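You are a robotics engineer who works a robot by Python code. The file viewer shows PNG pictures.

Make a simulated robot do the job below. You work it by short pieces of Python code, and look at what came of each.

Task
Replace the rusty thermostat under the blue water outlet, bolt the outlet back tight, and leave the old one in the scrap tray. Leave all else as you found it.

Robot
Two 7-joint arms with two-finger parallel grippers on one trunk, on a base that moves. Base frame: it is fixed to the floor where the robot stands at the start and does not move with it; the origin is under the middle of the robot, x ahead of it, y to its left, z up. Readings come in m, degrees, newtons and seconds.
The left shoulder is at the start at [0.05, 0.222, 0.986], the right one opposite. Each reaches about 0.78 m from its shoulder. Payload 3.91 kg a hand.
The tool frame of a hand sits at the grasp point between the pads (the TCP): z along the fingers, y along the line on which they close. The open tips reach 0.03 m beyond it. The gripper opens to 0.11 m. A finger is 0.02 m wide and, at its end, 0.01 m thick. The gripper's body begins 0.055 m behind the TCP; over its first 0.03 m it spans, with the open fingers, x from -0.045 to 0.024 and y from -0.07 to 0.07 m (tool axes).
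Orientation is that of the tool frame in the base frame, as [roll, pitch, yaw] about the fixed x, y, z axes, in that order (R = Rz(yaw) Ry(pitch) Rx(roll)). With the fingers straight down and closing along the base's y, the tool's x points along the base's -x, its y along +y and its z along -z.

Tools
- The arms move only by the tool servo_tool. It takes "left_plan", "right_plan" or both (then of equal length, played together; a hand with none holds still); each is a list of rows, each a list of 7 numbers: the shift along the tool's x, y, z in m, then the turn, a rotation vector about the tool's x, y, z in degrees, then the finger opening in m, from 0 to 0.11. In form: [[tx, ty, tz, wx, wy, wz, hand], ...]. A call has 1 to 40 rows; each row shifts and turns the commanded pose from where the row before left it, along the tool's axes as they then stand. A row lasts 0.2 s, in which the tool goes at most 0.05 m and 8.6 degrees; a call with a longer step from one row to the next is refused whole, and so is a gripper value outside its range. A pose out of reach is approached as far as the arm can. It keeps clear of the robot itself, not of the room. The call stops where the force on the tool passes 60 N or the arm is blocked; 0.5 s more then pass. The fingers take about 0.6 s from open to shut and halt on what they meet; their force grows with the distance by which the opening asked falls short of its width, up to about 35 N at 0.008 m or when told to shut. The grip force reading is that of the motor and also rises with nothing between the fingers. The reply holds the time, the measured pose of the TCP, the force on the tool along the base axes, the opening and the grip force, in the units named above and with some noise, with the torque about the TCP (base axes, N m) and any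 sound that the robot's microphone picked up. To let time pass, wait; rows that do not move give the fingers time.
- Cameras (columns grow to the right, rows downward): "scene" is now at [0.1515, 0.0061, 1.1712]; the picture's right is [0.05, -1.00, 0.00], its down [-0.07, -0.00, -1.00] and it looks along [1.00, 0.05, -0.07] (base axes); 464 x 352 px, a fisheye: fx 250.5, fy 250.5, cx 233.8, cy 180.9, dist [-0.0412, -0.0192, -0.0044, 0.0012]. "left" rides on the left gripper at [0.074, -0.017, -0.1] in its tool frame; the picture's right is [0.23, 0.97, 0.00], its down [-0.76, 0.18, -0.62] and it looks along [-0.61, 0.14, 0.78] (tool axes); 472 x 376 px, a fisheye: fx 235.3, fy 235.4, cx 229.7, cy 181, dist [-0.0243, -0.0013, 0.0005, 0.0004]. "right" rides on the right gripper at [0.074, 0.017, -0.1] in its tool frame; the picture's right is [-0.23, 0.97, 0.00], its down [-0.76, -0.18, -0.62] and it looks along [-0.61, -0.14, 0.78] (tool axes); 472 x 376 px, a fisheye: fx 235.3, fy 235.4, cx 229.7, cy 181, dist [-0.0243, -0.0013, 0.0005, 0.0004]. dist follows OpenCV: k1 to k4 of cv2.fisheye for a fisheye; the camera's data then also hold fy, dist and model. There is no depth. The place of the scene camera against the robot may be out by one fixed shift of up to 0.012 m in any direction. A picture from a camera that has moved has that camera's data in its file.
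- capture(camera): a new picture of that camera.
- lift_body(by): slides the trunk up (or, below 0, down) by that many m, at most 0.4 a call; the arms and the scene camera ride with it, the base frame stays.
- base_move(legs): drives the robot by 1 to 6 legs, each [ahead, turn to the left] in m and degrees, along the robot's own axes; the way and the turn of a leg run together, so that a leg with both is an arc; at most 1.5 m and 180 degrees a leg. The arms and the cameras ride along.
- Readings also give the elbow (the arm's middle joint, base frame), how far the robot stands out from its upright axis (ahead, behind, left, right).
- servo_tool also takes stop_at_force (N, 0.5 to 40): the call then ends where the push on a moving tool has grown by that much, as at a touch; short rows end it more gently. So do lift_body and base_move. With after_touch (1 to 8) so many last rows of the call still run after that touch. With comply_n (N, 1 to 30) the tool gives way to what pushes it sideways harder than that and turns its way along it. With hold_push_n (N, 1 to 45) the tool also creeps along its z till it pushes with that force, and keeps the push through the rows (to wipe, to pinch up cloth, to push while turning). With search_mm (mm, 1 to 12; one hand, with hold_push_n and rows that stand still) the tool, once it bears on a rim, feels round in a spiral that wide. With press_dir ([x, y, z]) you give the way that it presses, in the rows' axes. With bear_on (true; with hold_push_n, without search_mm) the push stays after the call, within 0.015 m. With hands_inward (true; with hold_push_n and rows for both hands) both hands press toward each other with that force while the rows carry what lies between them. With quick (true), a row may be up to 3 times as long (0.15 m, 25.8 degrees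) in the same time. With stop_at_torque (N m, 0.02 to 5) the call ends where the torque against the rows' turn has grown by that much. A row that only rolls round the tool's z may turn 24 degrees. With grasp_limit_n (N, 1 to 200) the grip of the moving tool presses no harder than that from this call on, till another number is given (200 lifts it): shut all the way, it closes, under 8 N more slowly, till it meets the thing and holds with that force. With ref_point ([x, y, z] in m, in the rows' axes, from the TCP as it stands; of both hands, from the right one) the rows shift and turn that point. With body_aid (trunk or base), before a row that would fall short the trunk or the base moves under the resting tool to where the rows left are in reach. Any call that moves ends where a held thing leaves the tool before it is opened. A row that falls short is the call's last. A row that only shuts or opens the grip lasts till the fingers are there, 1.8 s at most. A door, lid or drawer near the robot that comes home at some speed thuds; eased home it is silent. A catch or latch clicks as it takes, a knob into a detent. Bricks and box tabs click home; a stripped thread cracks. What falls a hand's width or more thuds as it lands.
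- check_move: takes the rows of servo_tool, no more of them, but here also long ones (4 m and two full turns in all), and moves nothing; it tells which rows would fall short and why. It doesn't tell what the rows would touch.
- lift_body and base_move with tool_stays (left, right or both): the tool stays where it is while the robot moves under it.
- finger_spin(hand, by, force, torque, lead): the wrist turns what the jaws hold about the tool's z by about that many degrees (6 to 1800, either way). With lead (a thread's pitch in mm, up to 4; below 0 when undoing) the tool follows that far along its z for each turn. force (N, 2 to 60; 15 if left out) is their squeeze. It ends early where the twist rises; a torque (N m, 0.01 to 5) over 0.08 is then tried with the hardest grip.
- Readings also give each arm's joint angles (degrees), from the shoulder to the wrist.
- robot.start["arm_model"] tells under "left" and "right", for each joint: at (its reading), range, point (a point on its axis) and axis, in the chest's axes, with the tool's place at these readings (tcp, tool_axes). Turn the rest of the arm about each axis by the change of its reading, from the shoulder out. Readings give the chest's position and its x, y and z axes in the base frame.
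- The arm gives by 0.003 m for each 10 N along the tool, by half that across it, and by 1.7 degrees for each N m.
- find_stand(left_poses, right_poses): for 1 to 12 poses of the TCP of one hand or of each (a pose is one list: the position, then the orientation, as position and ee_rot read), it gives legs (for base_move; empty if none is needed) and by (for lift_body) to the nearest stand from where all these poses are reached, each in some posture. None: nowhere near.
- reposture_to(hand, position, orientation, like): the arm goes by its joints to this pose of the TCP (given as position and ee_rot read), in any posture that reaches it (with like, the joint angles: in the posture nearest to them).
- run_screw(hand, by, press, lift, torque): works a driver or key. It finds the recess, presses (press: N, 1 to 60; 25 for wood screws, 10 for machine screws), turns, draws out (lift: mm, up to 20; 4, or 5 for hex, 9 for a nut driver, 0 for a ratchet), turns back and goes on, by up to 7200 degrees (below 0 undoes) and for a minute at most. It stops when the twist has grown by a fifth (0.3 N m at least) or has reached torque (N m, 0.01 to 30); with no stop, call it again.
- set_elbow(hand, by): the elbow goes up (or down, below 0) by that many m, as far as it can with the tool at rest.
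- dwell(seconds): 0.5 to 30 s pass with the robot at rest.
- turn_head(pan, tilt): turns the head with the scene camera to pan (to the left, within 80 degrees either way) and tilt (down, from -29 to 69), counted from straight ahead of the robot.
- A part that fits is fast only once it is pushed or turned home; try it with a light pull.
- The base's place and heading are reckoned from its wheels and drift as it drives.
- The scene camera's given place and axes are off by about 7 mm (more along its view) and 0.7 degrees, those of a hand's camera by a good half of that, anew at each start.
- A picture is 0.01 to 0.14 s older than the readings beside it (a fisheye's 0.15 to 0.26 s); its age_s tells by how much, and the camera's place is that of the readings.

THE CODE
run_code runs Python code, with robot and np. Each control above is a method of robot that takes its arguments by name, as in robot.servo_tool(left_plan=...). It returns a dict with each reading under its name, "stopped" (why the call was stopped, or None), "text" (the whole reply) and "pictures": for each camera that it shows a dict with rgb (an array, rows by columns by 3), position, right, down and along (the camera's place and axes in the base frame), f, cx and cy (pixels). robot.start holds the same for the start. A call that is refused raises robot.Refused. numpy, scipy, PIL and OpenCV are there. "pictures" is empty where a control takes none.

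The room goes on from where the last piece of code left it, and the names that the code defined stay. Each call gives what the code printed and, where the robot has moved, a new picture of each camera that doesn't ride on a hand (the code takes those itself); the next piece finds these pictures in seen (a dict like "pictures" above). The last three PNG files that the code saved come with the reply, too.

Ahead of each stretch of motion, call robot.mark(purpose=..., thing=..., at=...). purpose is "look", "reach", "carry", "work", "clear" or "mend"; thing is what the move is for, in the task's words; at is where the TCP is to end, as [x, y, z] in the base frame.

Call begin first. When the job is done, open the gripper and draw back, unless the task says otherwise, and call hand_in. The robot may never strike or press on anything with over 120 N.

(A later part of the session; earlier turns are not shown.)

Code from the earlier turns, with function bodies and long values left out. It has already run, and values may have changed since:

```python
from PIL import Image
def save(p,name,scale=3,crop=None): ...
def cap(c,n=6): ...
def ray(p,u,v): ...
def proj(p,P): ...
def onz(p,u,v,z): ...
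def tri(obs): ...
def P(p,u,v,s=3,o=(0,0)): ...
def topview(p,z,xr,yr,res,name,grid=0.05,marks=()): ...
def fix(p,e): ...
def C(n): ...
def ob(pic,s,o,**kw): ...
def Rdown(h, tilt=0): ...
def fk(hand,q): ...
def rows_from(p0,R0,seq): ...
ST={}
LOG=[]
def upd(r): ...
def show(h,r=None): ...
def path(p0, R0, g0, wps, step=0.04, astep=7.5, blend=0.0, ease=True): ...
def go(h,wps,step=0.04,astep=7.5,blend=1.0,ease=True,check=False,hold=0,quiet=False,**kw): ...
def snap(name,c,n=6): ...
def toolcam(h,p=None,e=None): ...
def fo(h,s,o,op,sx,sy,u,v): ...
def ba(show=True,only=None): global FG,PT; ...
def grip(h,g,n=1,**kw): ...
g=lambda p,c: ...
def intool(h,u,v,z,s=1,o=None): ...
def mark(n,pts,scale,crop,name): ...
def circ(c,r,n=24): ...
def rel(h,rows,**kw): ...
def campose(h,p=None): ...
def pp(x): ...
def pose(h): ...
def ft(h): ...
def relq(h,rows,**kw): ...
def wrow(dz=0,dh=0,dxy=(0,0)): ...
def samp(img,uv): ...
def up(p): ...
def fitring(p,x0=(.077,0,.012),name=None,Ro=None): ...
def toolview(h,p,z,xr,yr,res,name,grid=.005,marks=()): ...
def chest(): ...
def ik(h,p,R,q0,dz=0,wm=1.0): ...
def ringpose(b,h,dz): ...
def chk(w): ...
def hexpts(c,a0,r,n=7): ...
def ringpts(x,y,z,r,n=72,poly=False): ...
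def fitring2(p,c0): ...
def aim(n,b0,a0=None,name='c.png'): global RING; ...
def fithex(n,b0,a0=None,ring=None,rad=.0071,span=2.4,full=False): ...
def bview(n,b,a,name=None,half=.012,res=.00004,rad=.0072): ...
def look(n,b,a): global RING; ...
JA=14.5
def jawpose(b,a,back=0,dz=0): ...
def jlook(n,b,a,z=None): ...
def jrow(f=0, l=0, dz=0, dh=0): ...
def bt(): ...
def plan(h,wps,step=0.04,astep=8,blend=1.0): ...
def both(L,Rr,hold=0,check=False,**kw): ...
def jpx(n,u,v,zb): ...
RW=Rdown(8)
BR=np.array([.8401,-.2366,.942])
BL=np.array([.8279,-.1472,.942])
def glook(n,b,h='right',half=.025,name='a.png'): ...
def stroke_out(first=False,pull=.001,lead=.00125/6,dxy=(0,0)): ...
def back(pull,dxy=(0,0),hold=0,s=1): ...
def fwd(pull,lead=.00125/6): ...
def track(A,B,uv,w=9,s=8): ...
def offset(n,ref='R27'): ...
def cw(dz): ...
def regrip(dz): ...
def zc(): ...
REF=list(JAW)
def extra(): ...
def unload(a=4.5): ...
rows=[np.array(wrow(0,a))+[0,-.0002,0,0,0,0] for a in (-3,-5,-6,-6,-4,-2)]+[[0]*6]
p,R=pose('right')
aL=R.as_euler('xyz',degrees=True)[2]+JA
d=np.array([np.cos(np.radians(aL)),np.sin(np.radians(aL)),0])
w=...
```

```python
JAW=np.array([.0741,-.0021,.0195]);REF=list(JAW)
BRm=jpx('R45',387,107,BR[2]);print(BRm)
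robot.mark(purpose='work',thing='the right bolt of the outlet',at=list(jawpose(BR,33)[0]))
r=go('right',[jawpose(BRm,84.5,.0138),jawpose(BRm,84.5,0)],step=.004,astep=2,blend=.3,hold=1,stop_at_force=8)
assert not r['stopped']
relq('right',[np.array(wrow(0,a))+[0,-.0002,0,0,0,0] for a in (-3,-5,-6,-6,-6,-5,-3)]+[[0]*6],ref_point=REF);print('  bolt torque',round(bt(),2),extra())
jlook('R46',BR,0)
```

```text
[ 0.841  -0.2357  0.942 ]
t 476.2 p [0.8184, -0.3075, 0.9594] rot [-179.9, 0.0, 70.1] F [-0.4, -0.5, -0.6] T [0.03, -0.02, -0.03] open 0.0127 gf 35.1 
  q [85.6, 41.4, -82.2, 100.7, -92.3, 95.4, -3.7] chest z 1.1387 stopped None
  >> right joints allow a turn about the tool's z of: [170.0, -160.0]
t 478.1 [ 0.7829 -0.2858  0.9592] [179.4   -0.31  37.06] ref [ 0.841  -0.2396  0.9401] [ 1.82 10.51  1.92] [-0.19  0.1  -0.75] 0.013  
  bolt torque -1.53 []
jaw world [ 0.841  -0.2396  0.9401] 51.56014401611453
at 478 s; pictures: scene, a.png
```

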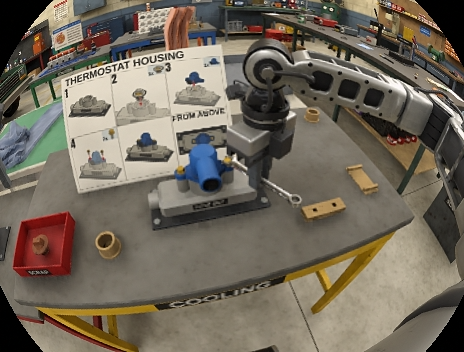

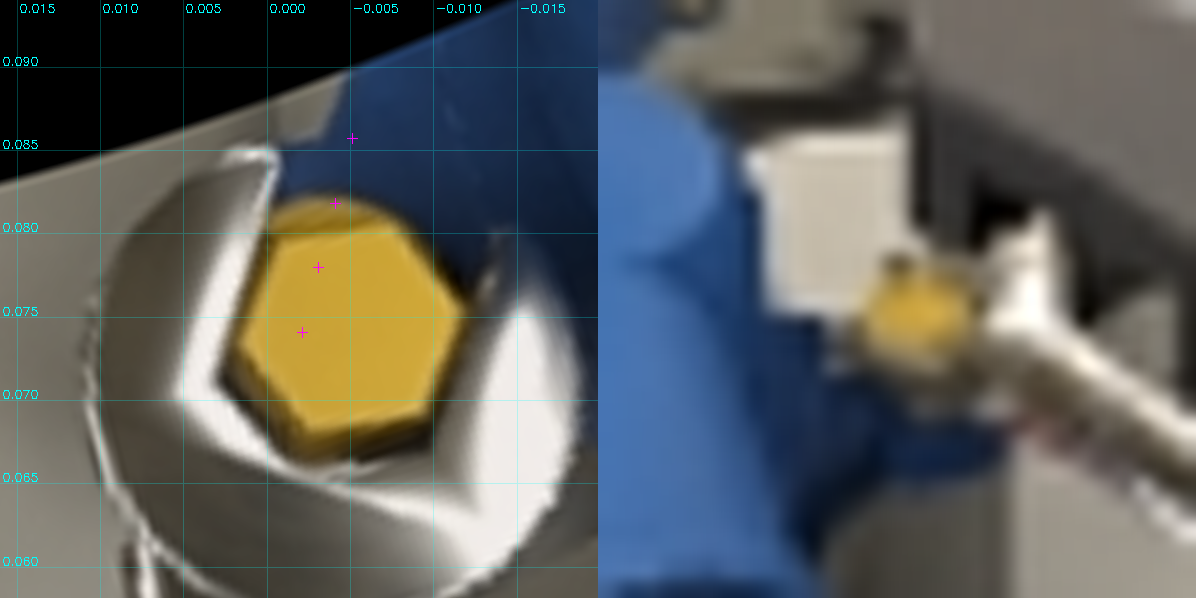

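```python
relq('right',[np.array(wrow(0,a))+[.0002,-.0001,0,0,0,0] for a in (-3,-5,-4,-2.5)]+[[0]*6]*2,ref_point=REF);print('  bolt torque',round(bt(),2),extra())
jlook('R46',BR,0);Image.open('a.png').save('b.png')
assert abs(bt())>1.65
relq('right',[np.array(wrow(0,3.8))+[0,.0008,0,0,0,0]]*2+[[0]*6],ref_point=REF);print('  bolt torque',round(bt(),2))
jlook('R47',BR,0)
```

```text
t 479.3 [ 0.7737 -0.2694  0.9605] [179.17  -0.37  22.95] ref [ 0.8413 -0.2388  0.9414] [ 1.21 13.97  0.16] [-0.23  0.06 -0.7 ] 0.0129  
  bolt torque -1.71 []
jaw world [ 0.8413 -0.2388  0.9414] 37.45162932829349
t 480.2 [ 0.7759 -0.2747  0.9587] [-179.9    -0.26   29.01] ref [ 0.8397 -0.2368  0.9395] [-0.09 -0.05  0.4 ] [ 0.   -0.01  0.  ] 0.0125  
  bolt torque 0.0
jaw world [ 0.8397 -0.2368  0.9395] 43.51017858874445
at 480 s; pictures: scene, b.png, a.png
```

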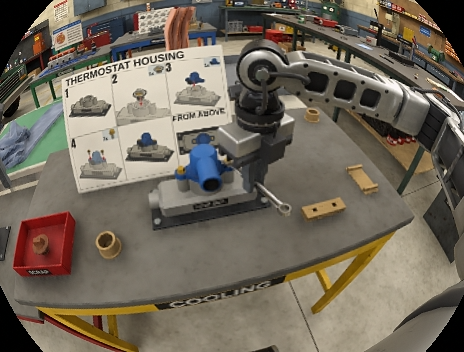

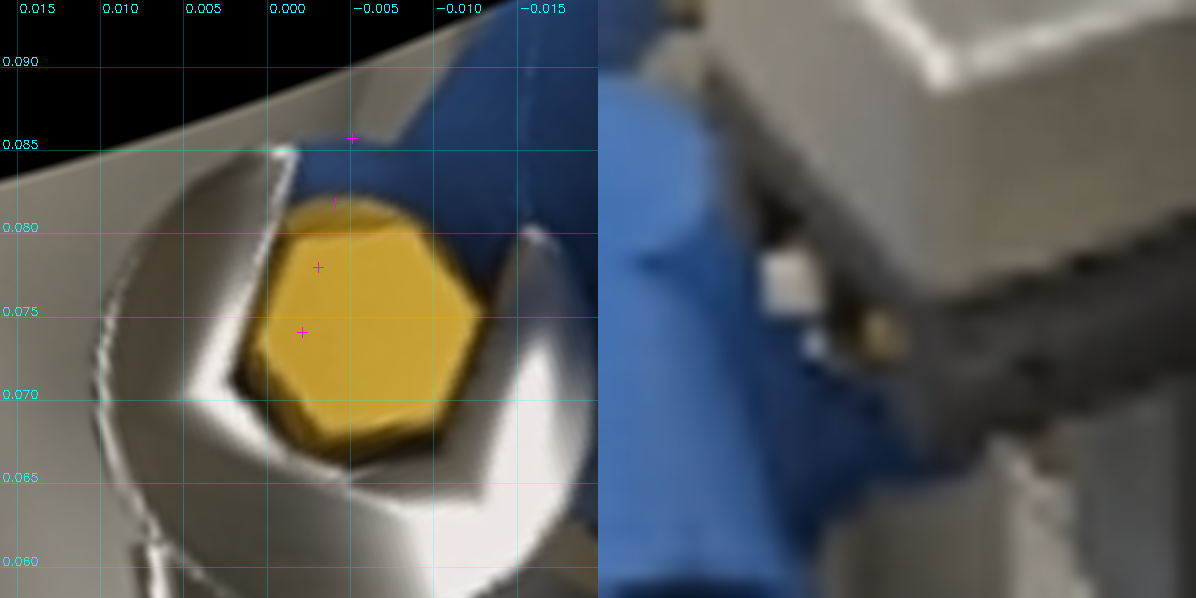

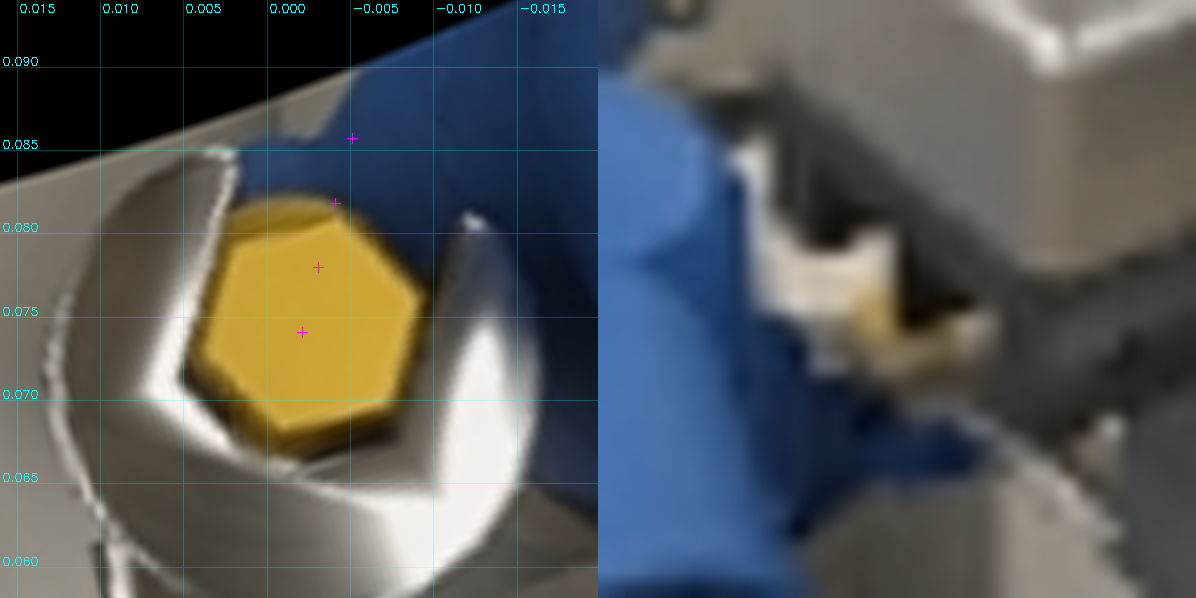

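```python
p,R=pose('right');a=np.radians(44.5);d=np.array([np.cos(a),np.sin(a),0])
WG=np.array([0.8502,-0.5834,0.8738])
robot.mark(purpose='carry',thing='the wrench, back to its rest',at=list(WG))
w=[(p-.022*d+[0,0,.001],R),([.785,-.37,.975],Rdown(22)),(WG+[-.005,.015,.07],RW),(WG+[0,0,.03],RW),(WG+[0,0,.002],RW)]
go('right',w,blend=.5,astep=8)
relq('right',[wrow(-.001)]*2+[[0]*6],stop_at_force=5)
END=np.array([.72,-.50,1.07])
robot.mark(purpose='clear',thing='the wrench',at=list(END))
relq('right',[[0]*6+[.026]])
p,R=pose('right')
go('right',[(p+[0,0,.05],R,.026),(END,R,.08)],blend=.6,hold=2)
SE=snap('SE','scene',8);save(SE,'a.png',3);save(SE,'b.png',10,(140,130,280,240));save(snap('RE','right',4),'c.png',3)
print([l for s in LOG for l in s['text'].split('\n') if any(k in l for k in ('sound','crack','thud','click','heard'))])
```

```text
t 483.1 p [0.8519, -0.5844, 0.8759] rot [179.6, 0.2, 8.4] F [0.7, -0.6, -0.4] T [0.0, 0.0, -0.01] open 0.0125 gf 34.5 
  q [74.3, 70.0, -83.0, 83.8, -94.8, 81.8, 12.9] chest z 1.141 stopped None
  >> right joints allow a turn about the tool's z of: [160.0, -180.0]
t 483.8 [ 0.8502 -0.5843  0.8748] [179.56   0.01   8.41] ref [ 0.9232 -0.5715  0.8553] [-0.22  0.78  0.11] [-0.02  0.04 -0.02] 0.0125  
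t 484.4 [ 0.8516 -0.583   0.8761] [179.63  -0.07   7.89] ref [ 0.9248 -0.5709  0.8567] [-0.03 -0.06  0.34] [ 0.   -0.02 -0.01] 0.0268  
t 486.9 p [0.7203, -0.5022, 1.0685] rot [179.6, 0.2, 8.0] F [1.0, 0.3, -0.4] T [0.03, 0.02, 0.01] open 0.0812 gf 0.0 
  q [91.9, 80.2, -66.9, 119.7, -76.7, 111.7, 41.6] chest z 1.1409 stopped None
  >> left_mean force: [-0.04, -0.02, -0.09]
  >> right_mean force: [0.02, -0.03, 0.33]
  >> right joints allow a turn about the tool's z of: [130.0, -210.0]
[]
at 487 s; pictures: scene, a.png, b.png, c.png
```

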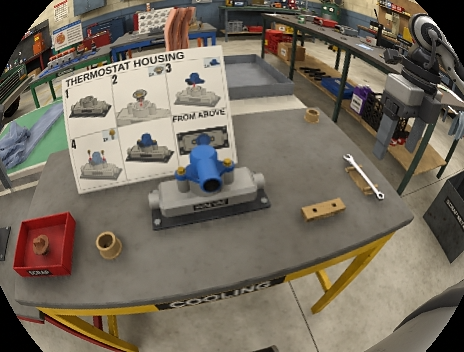

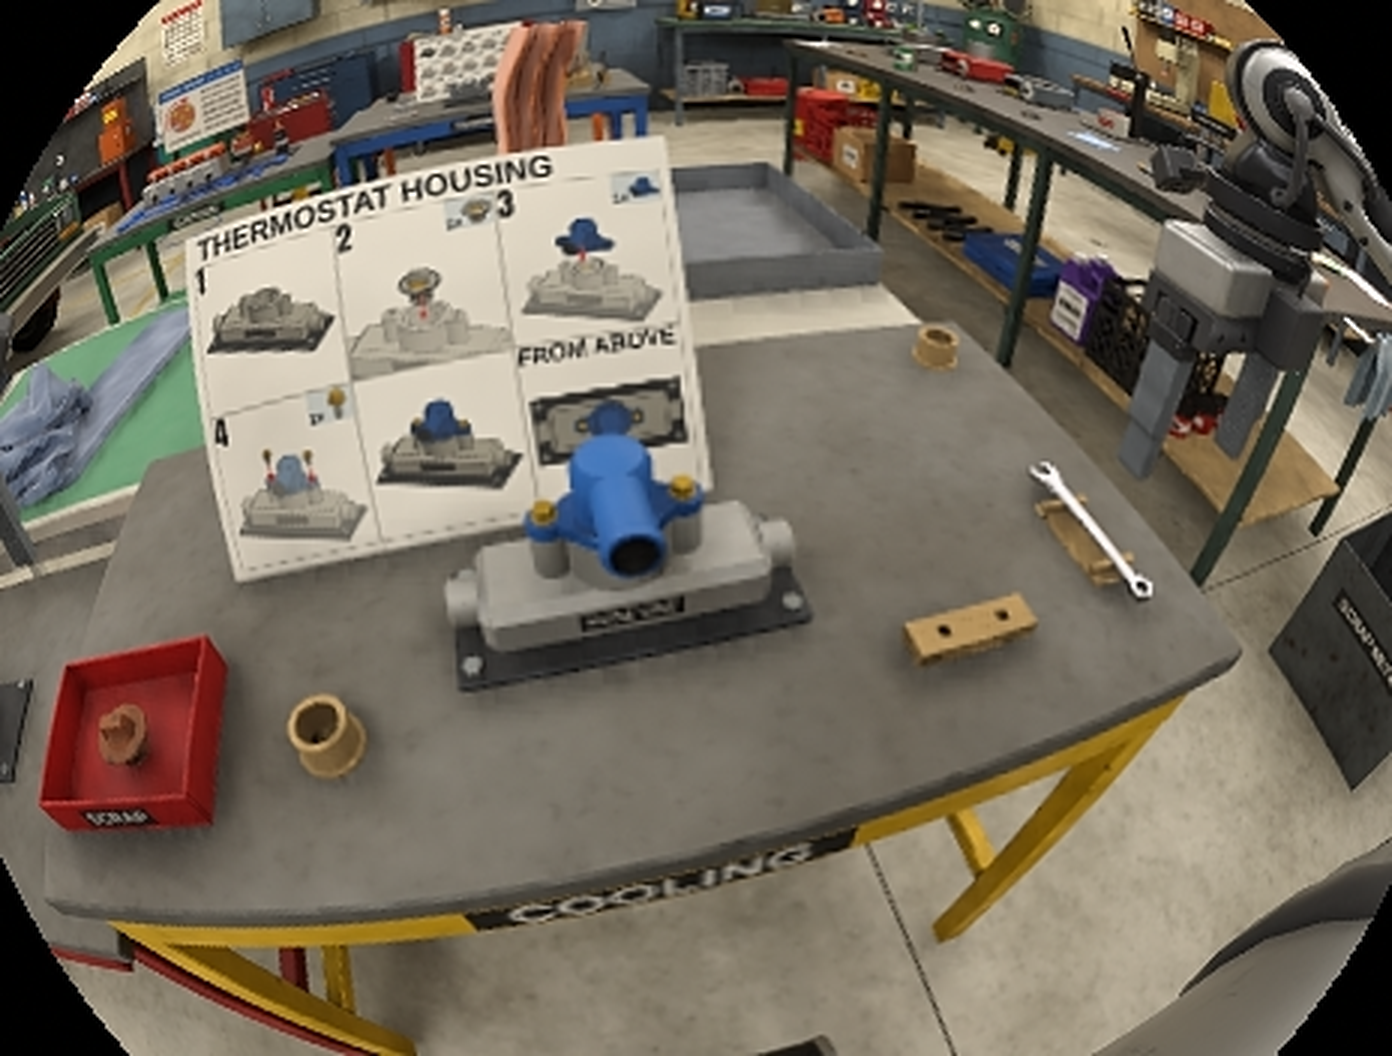

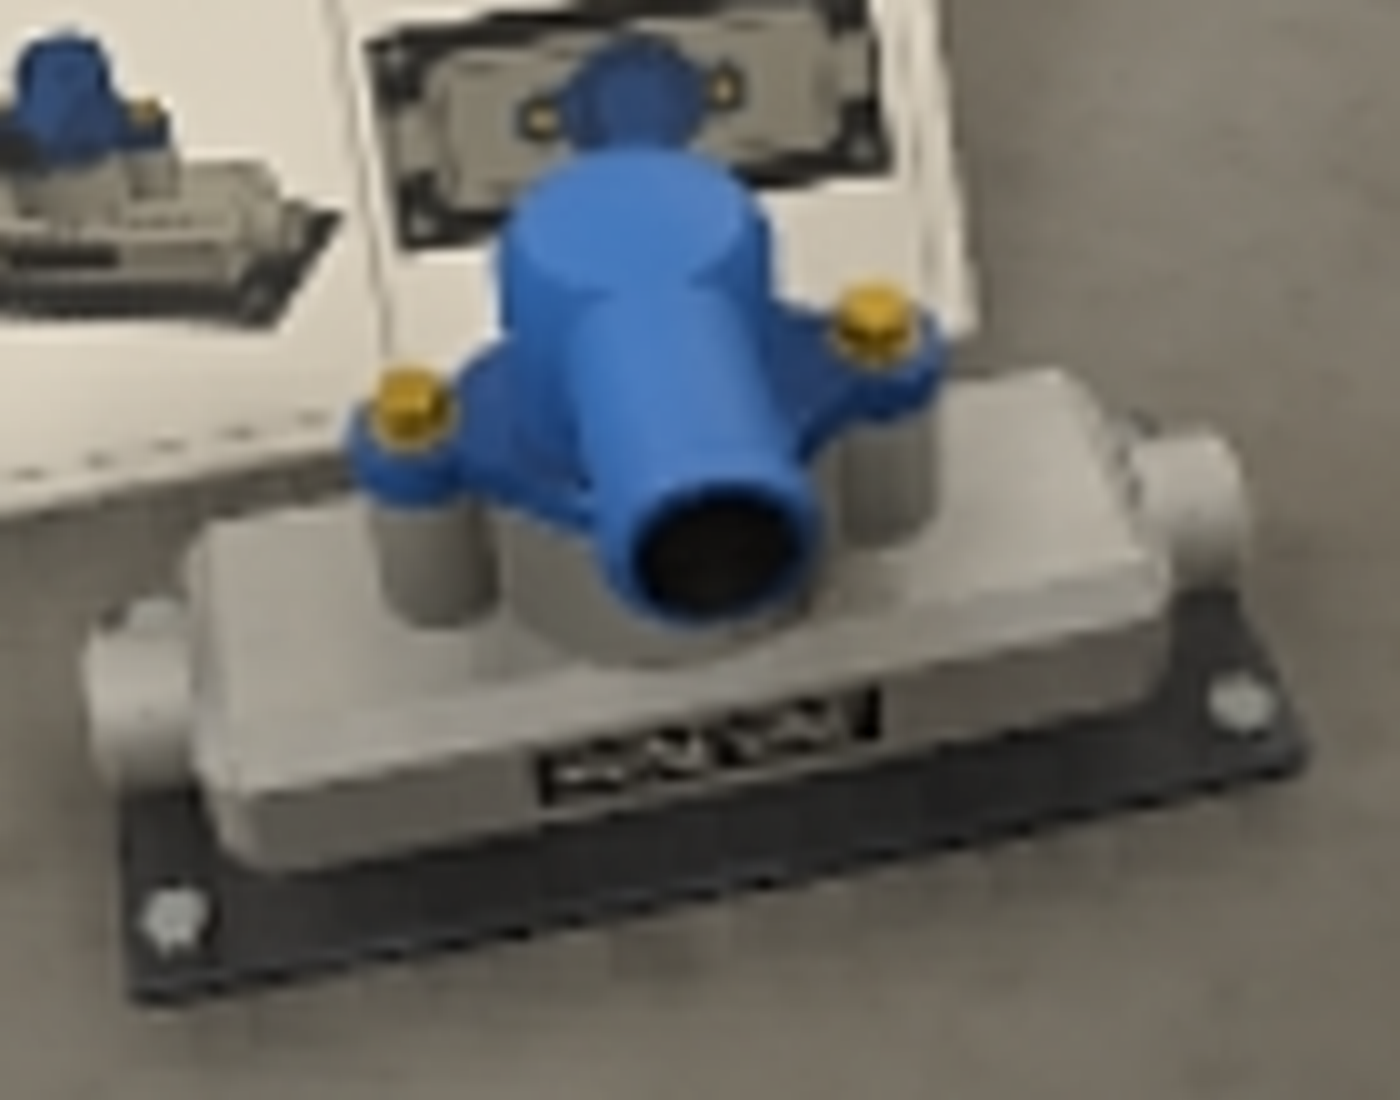

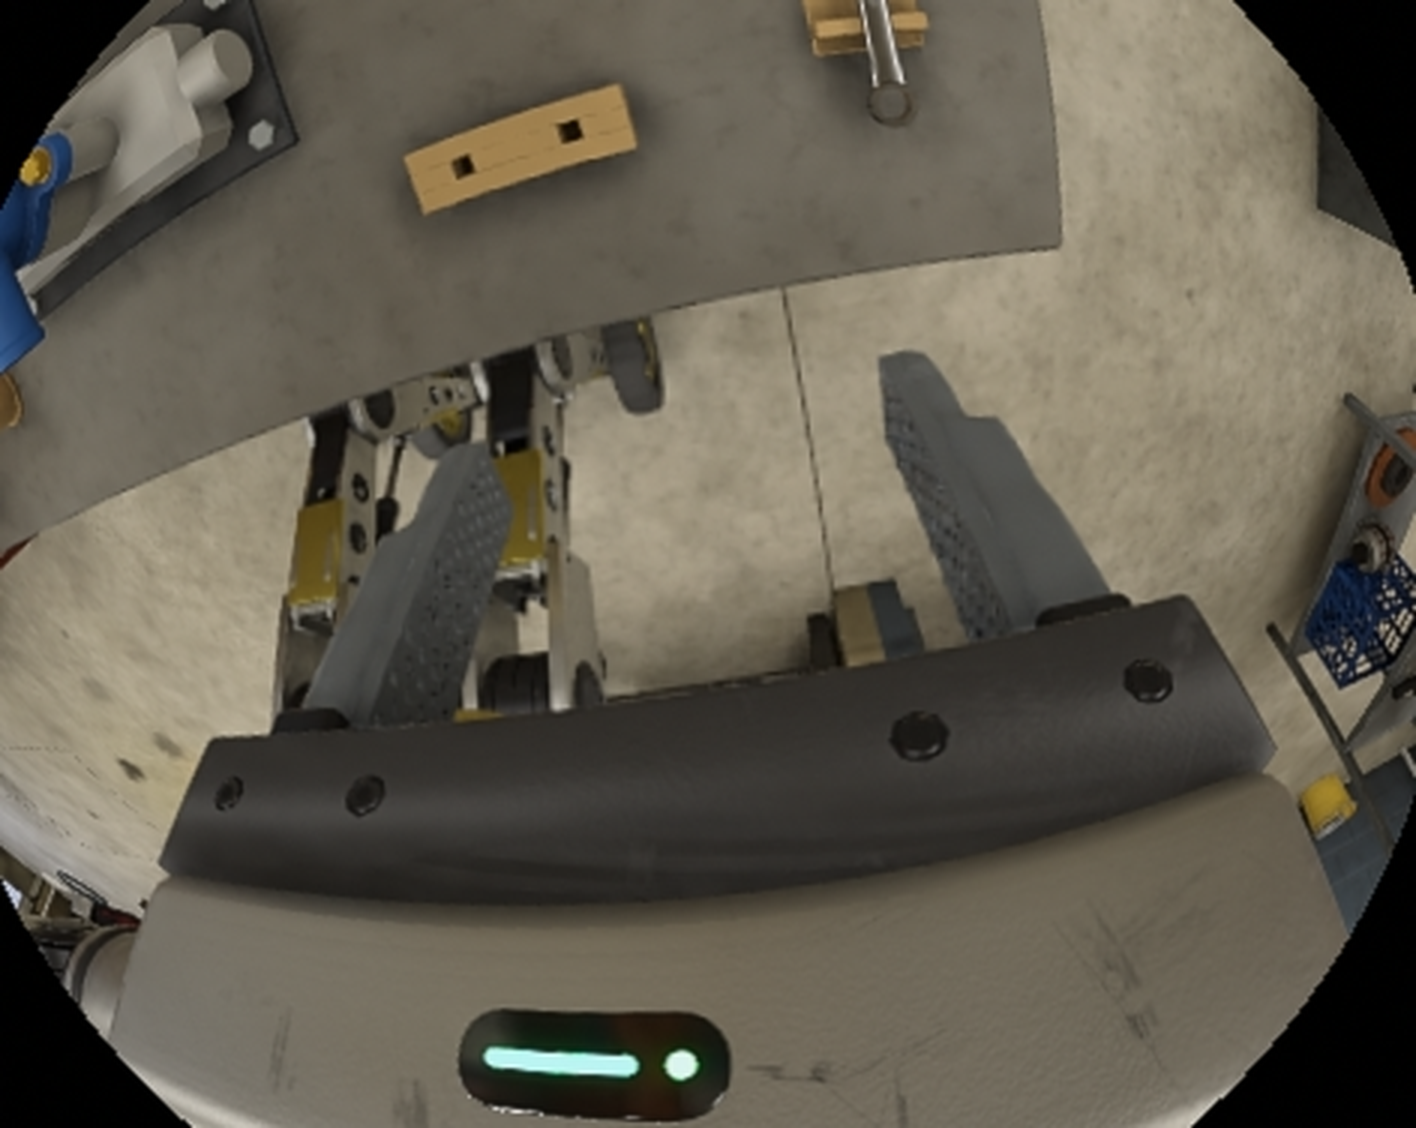

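Request:
hand_in()

```text
Handed in.
```

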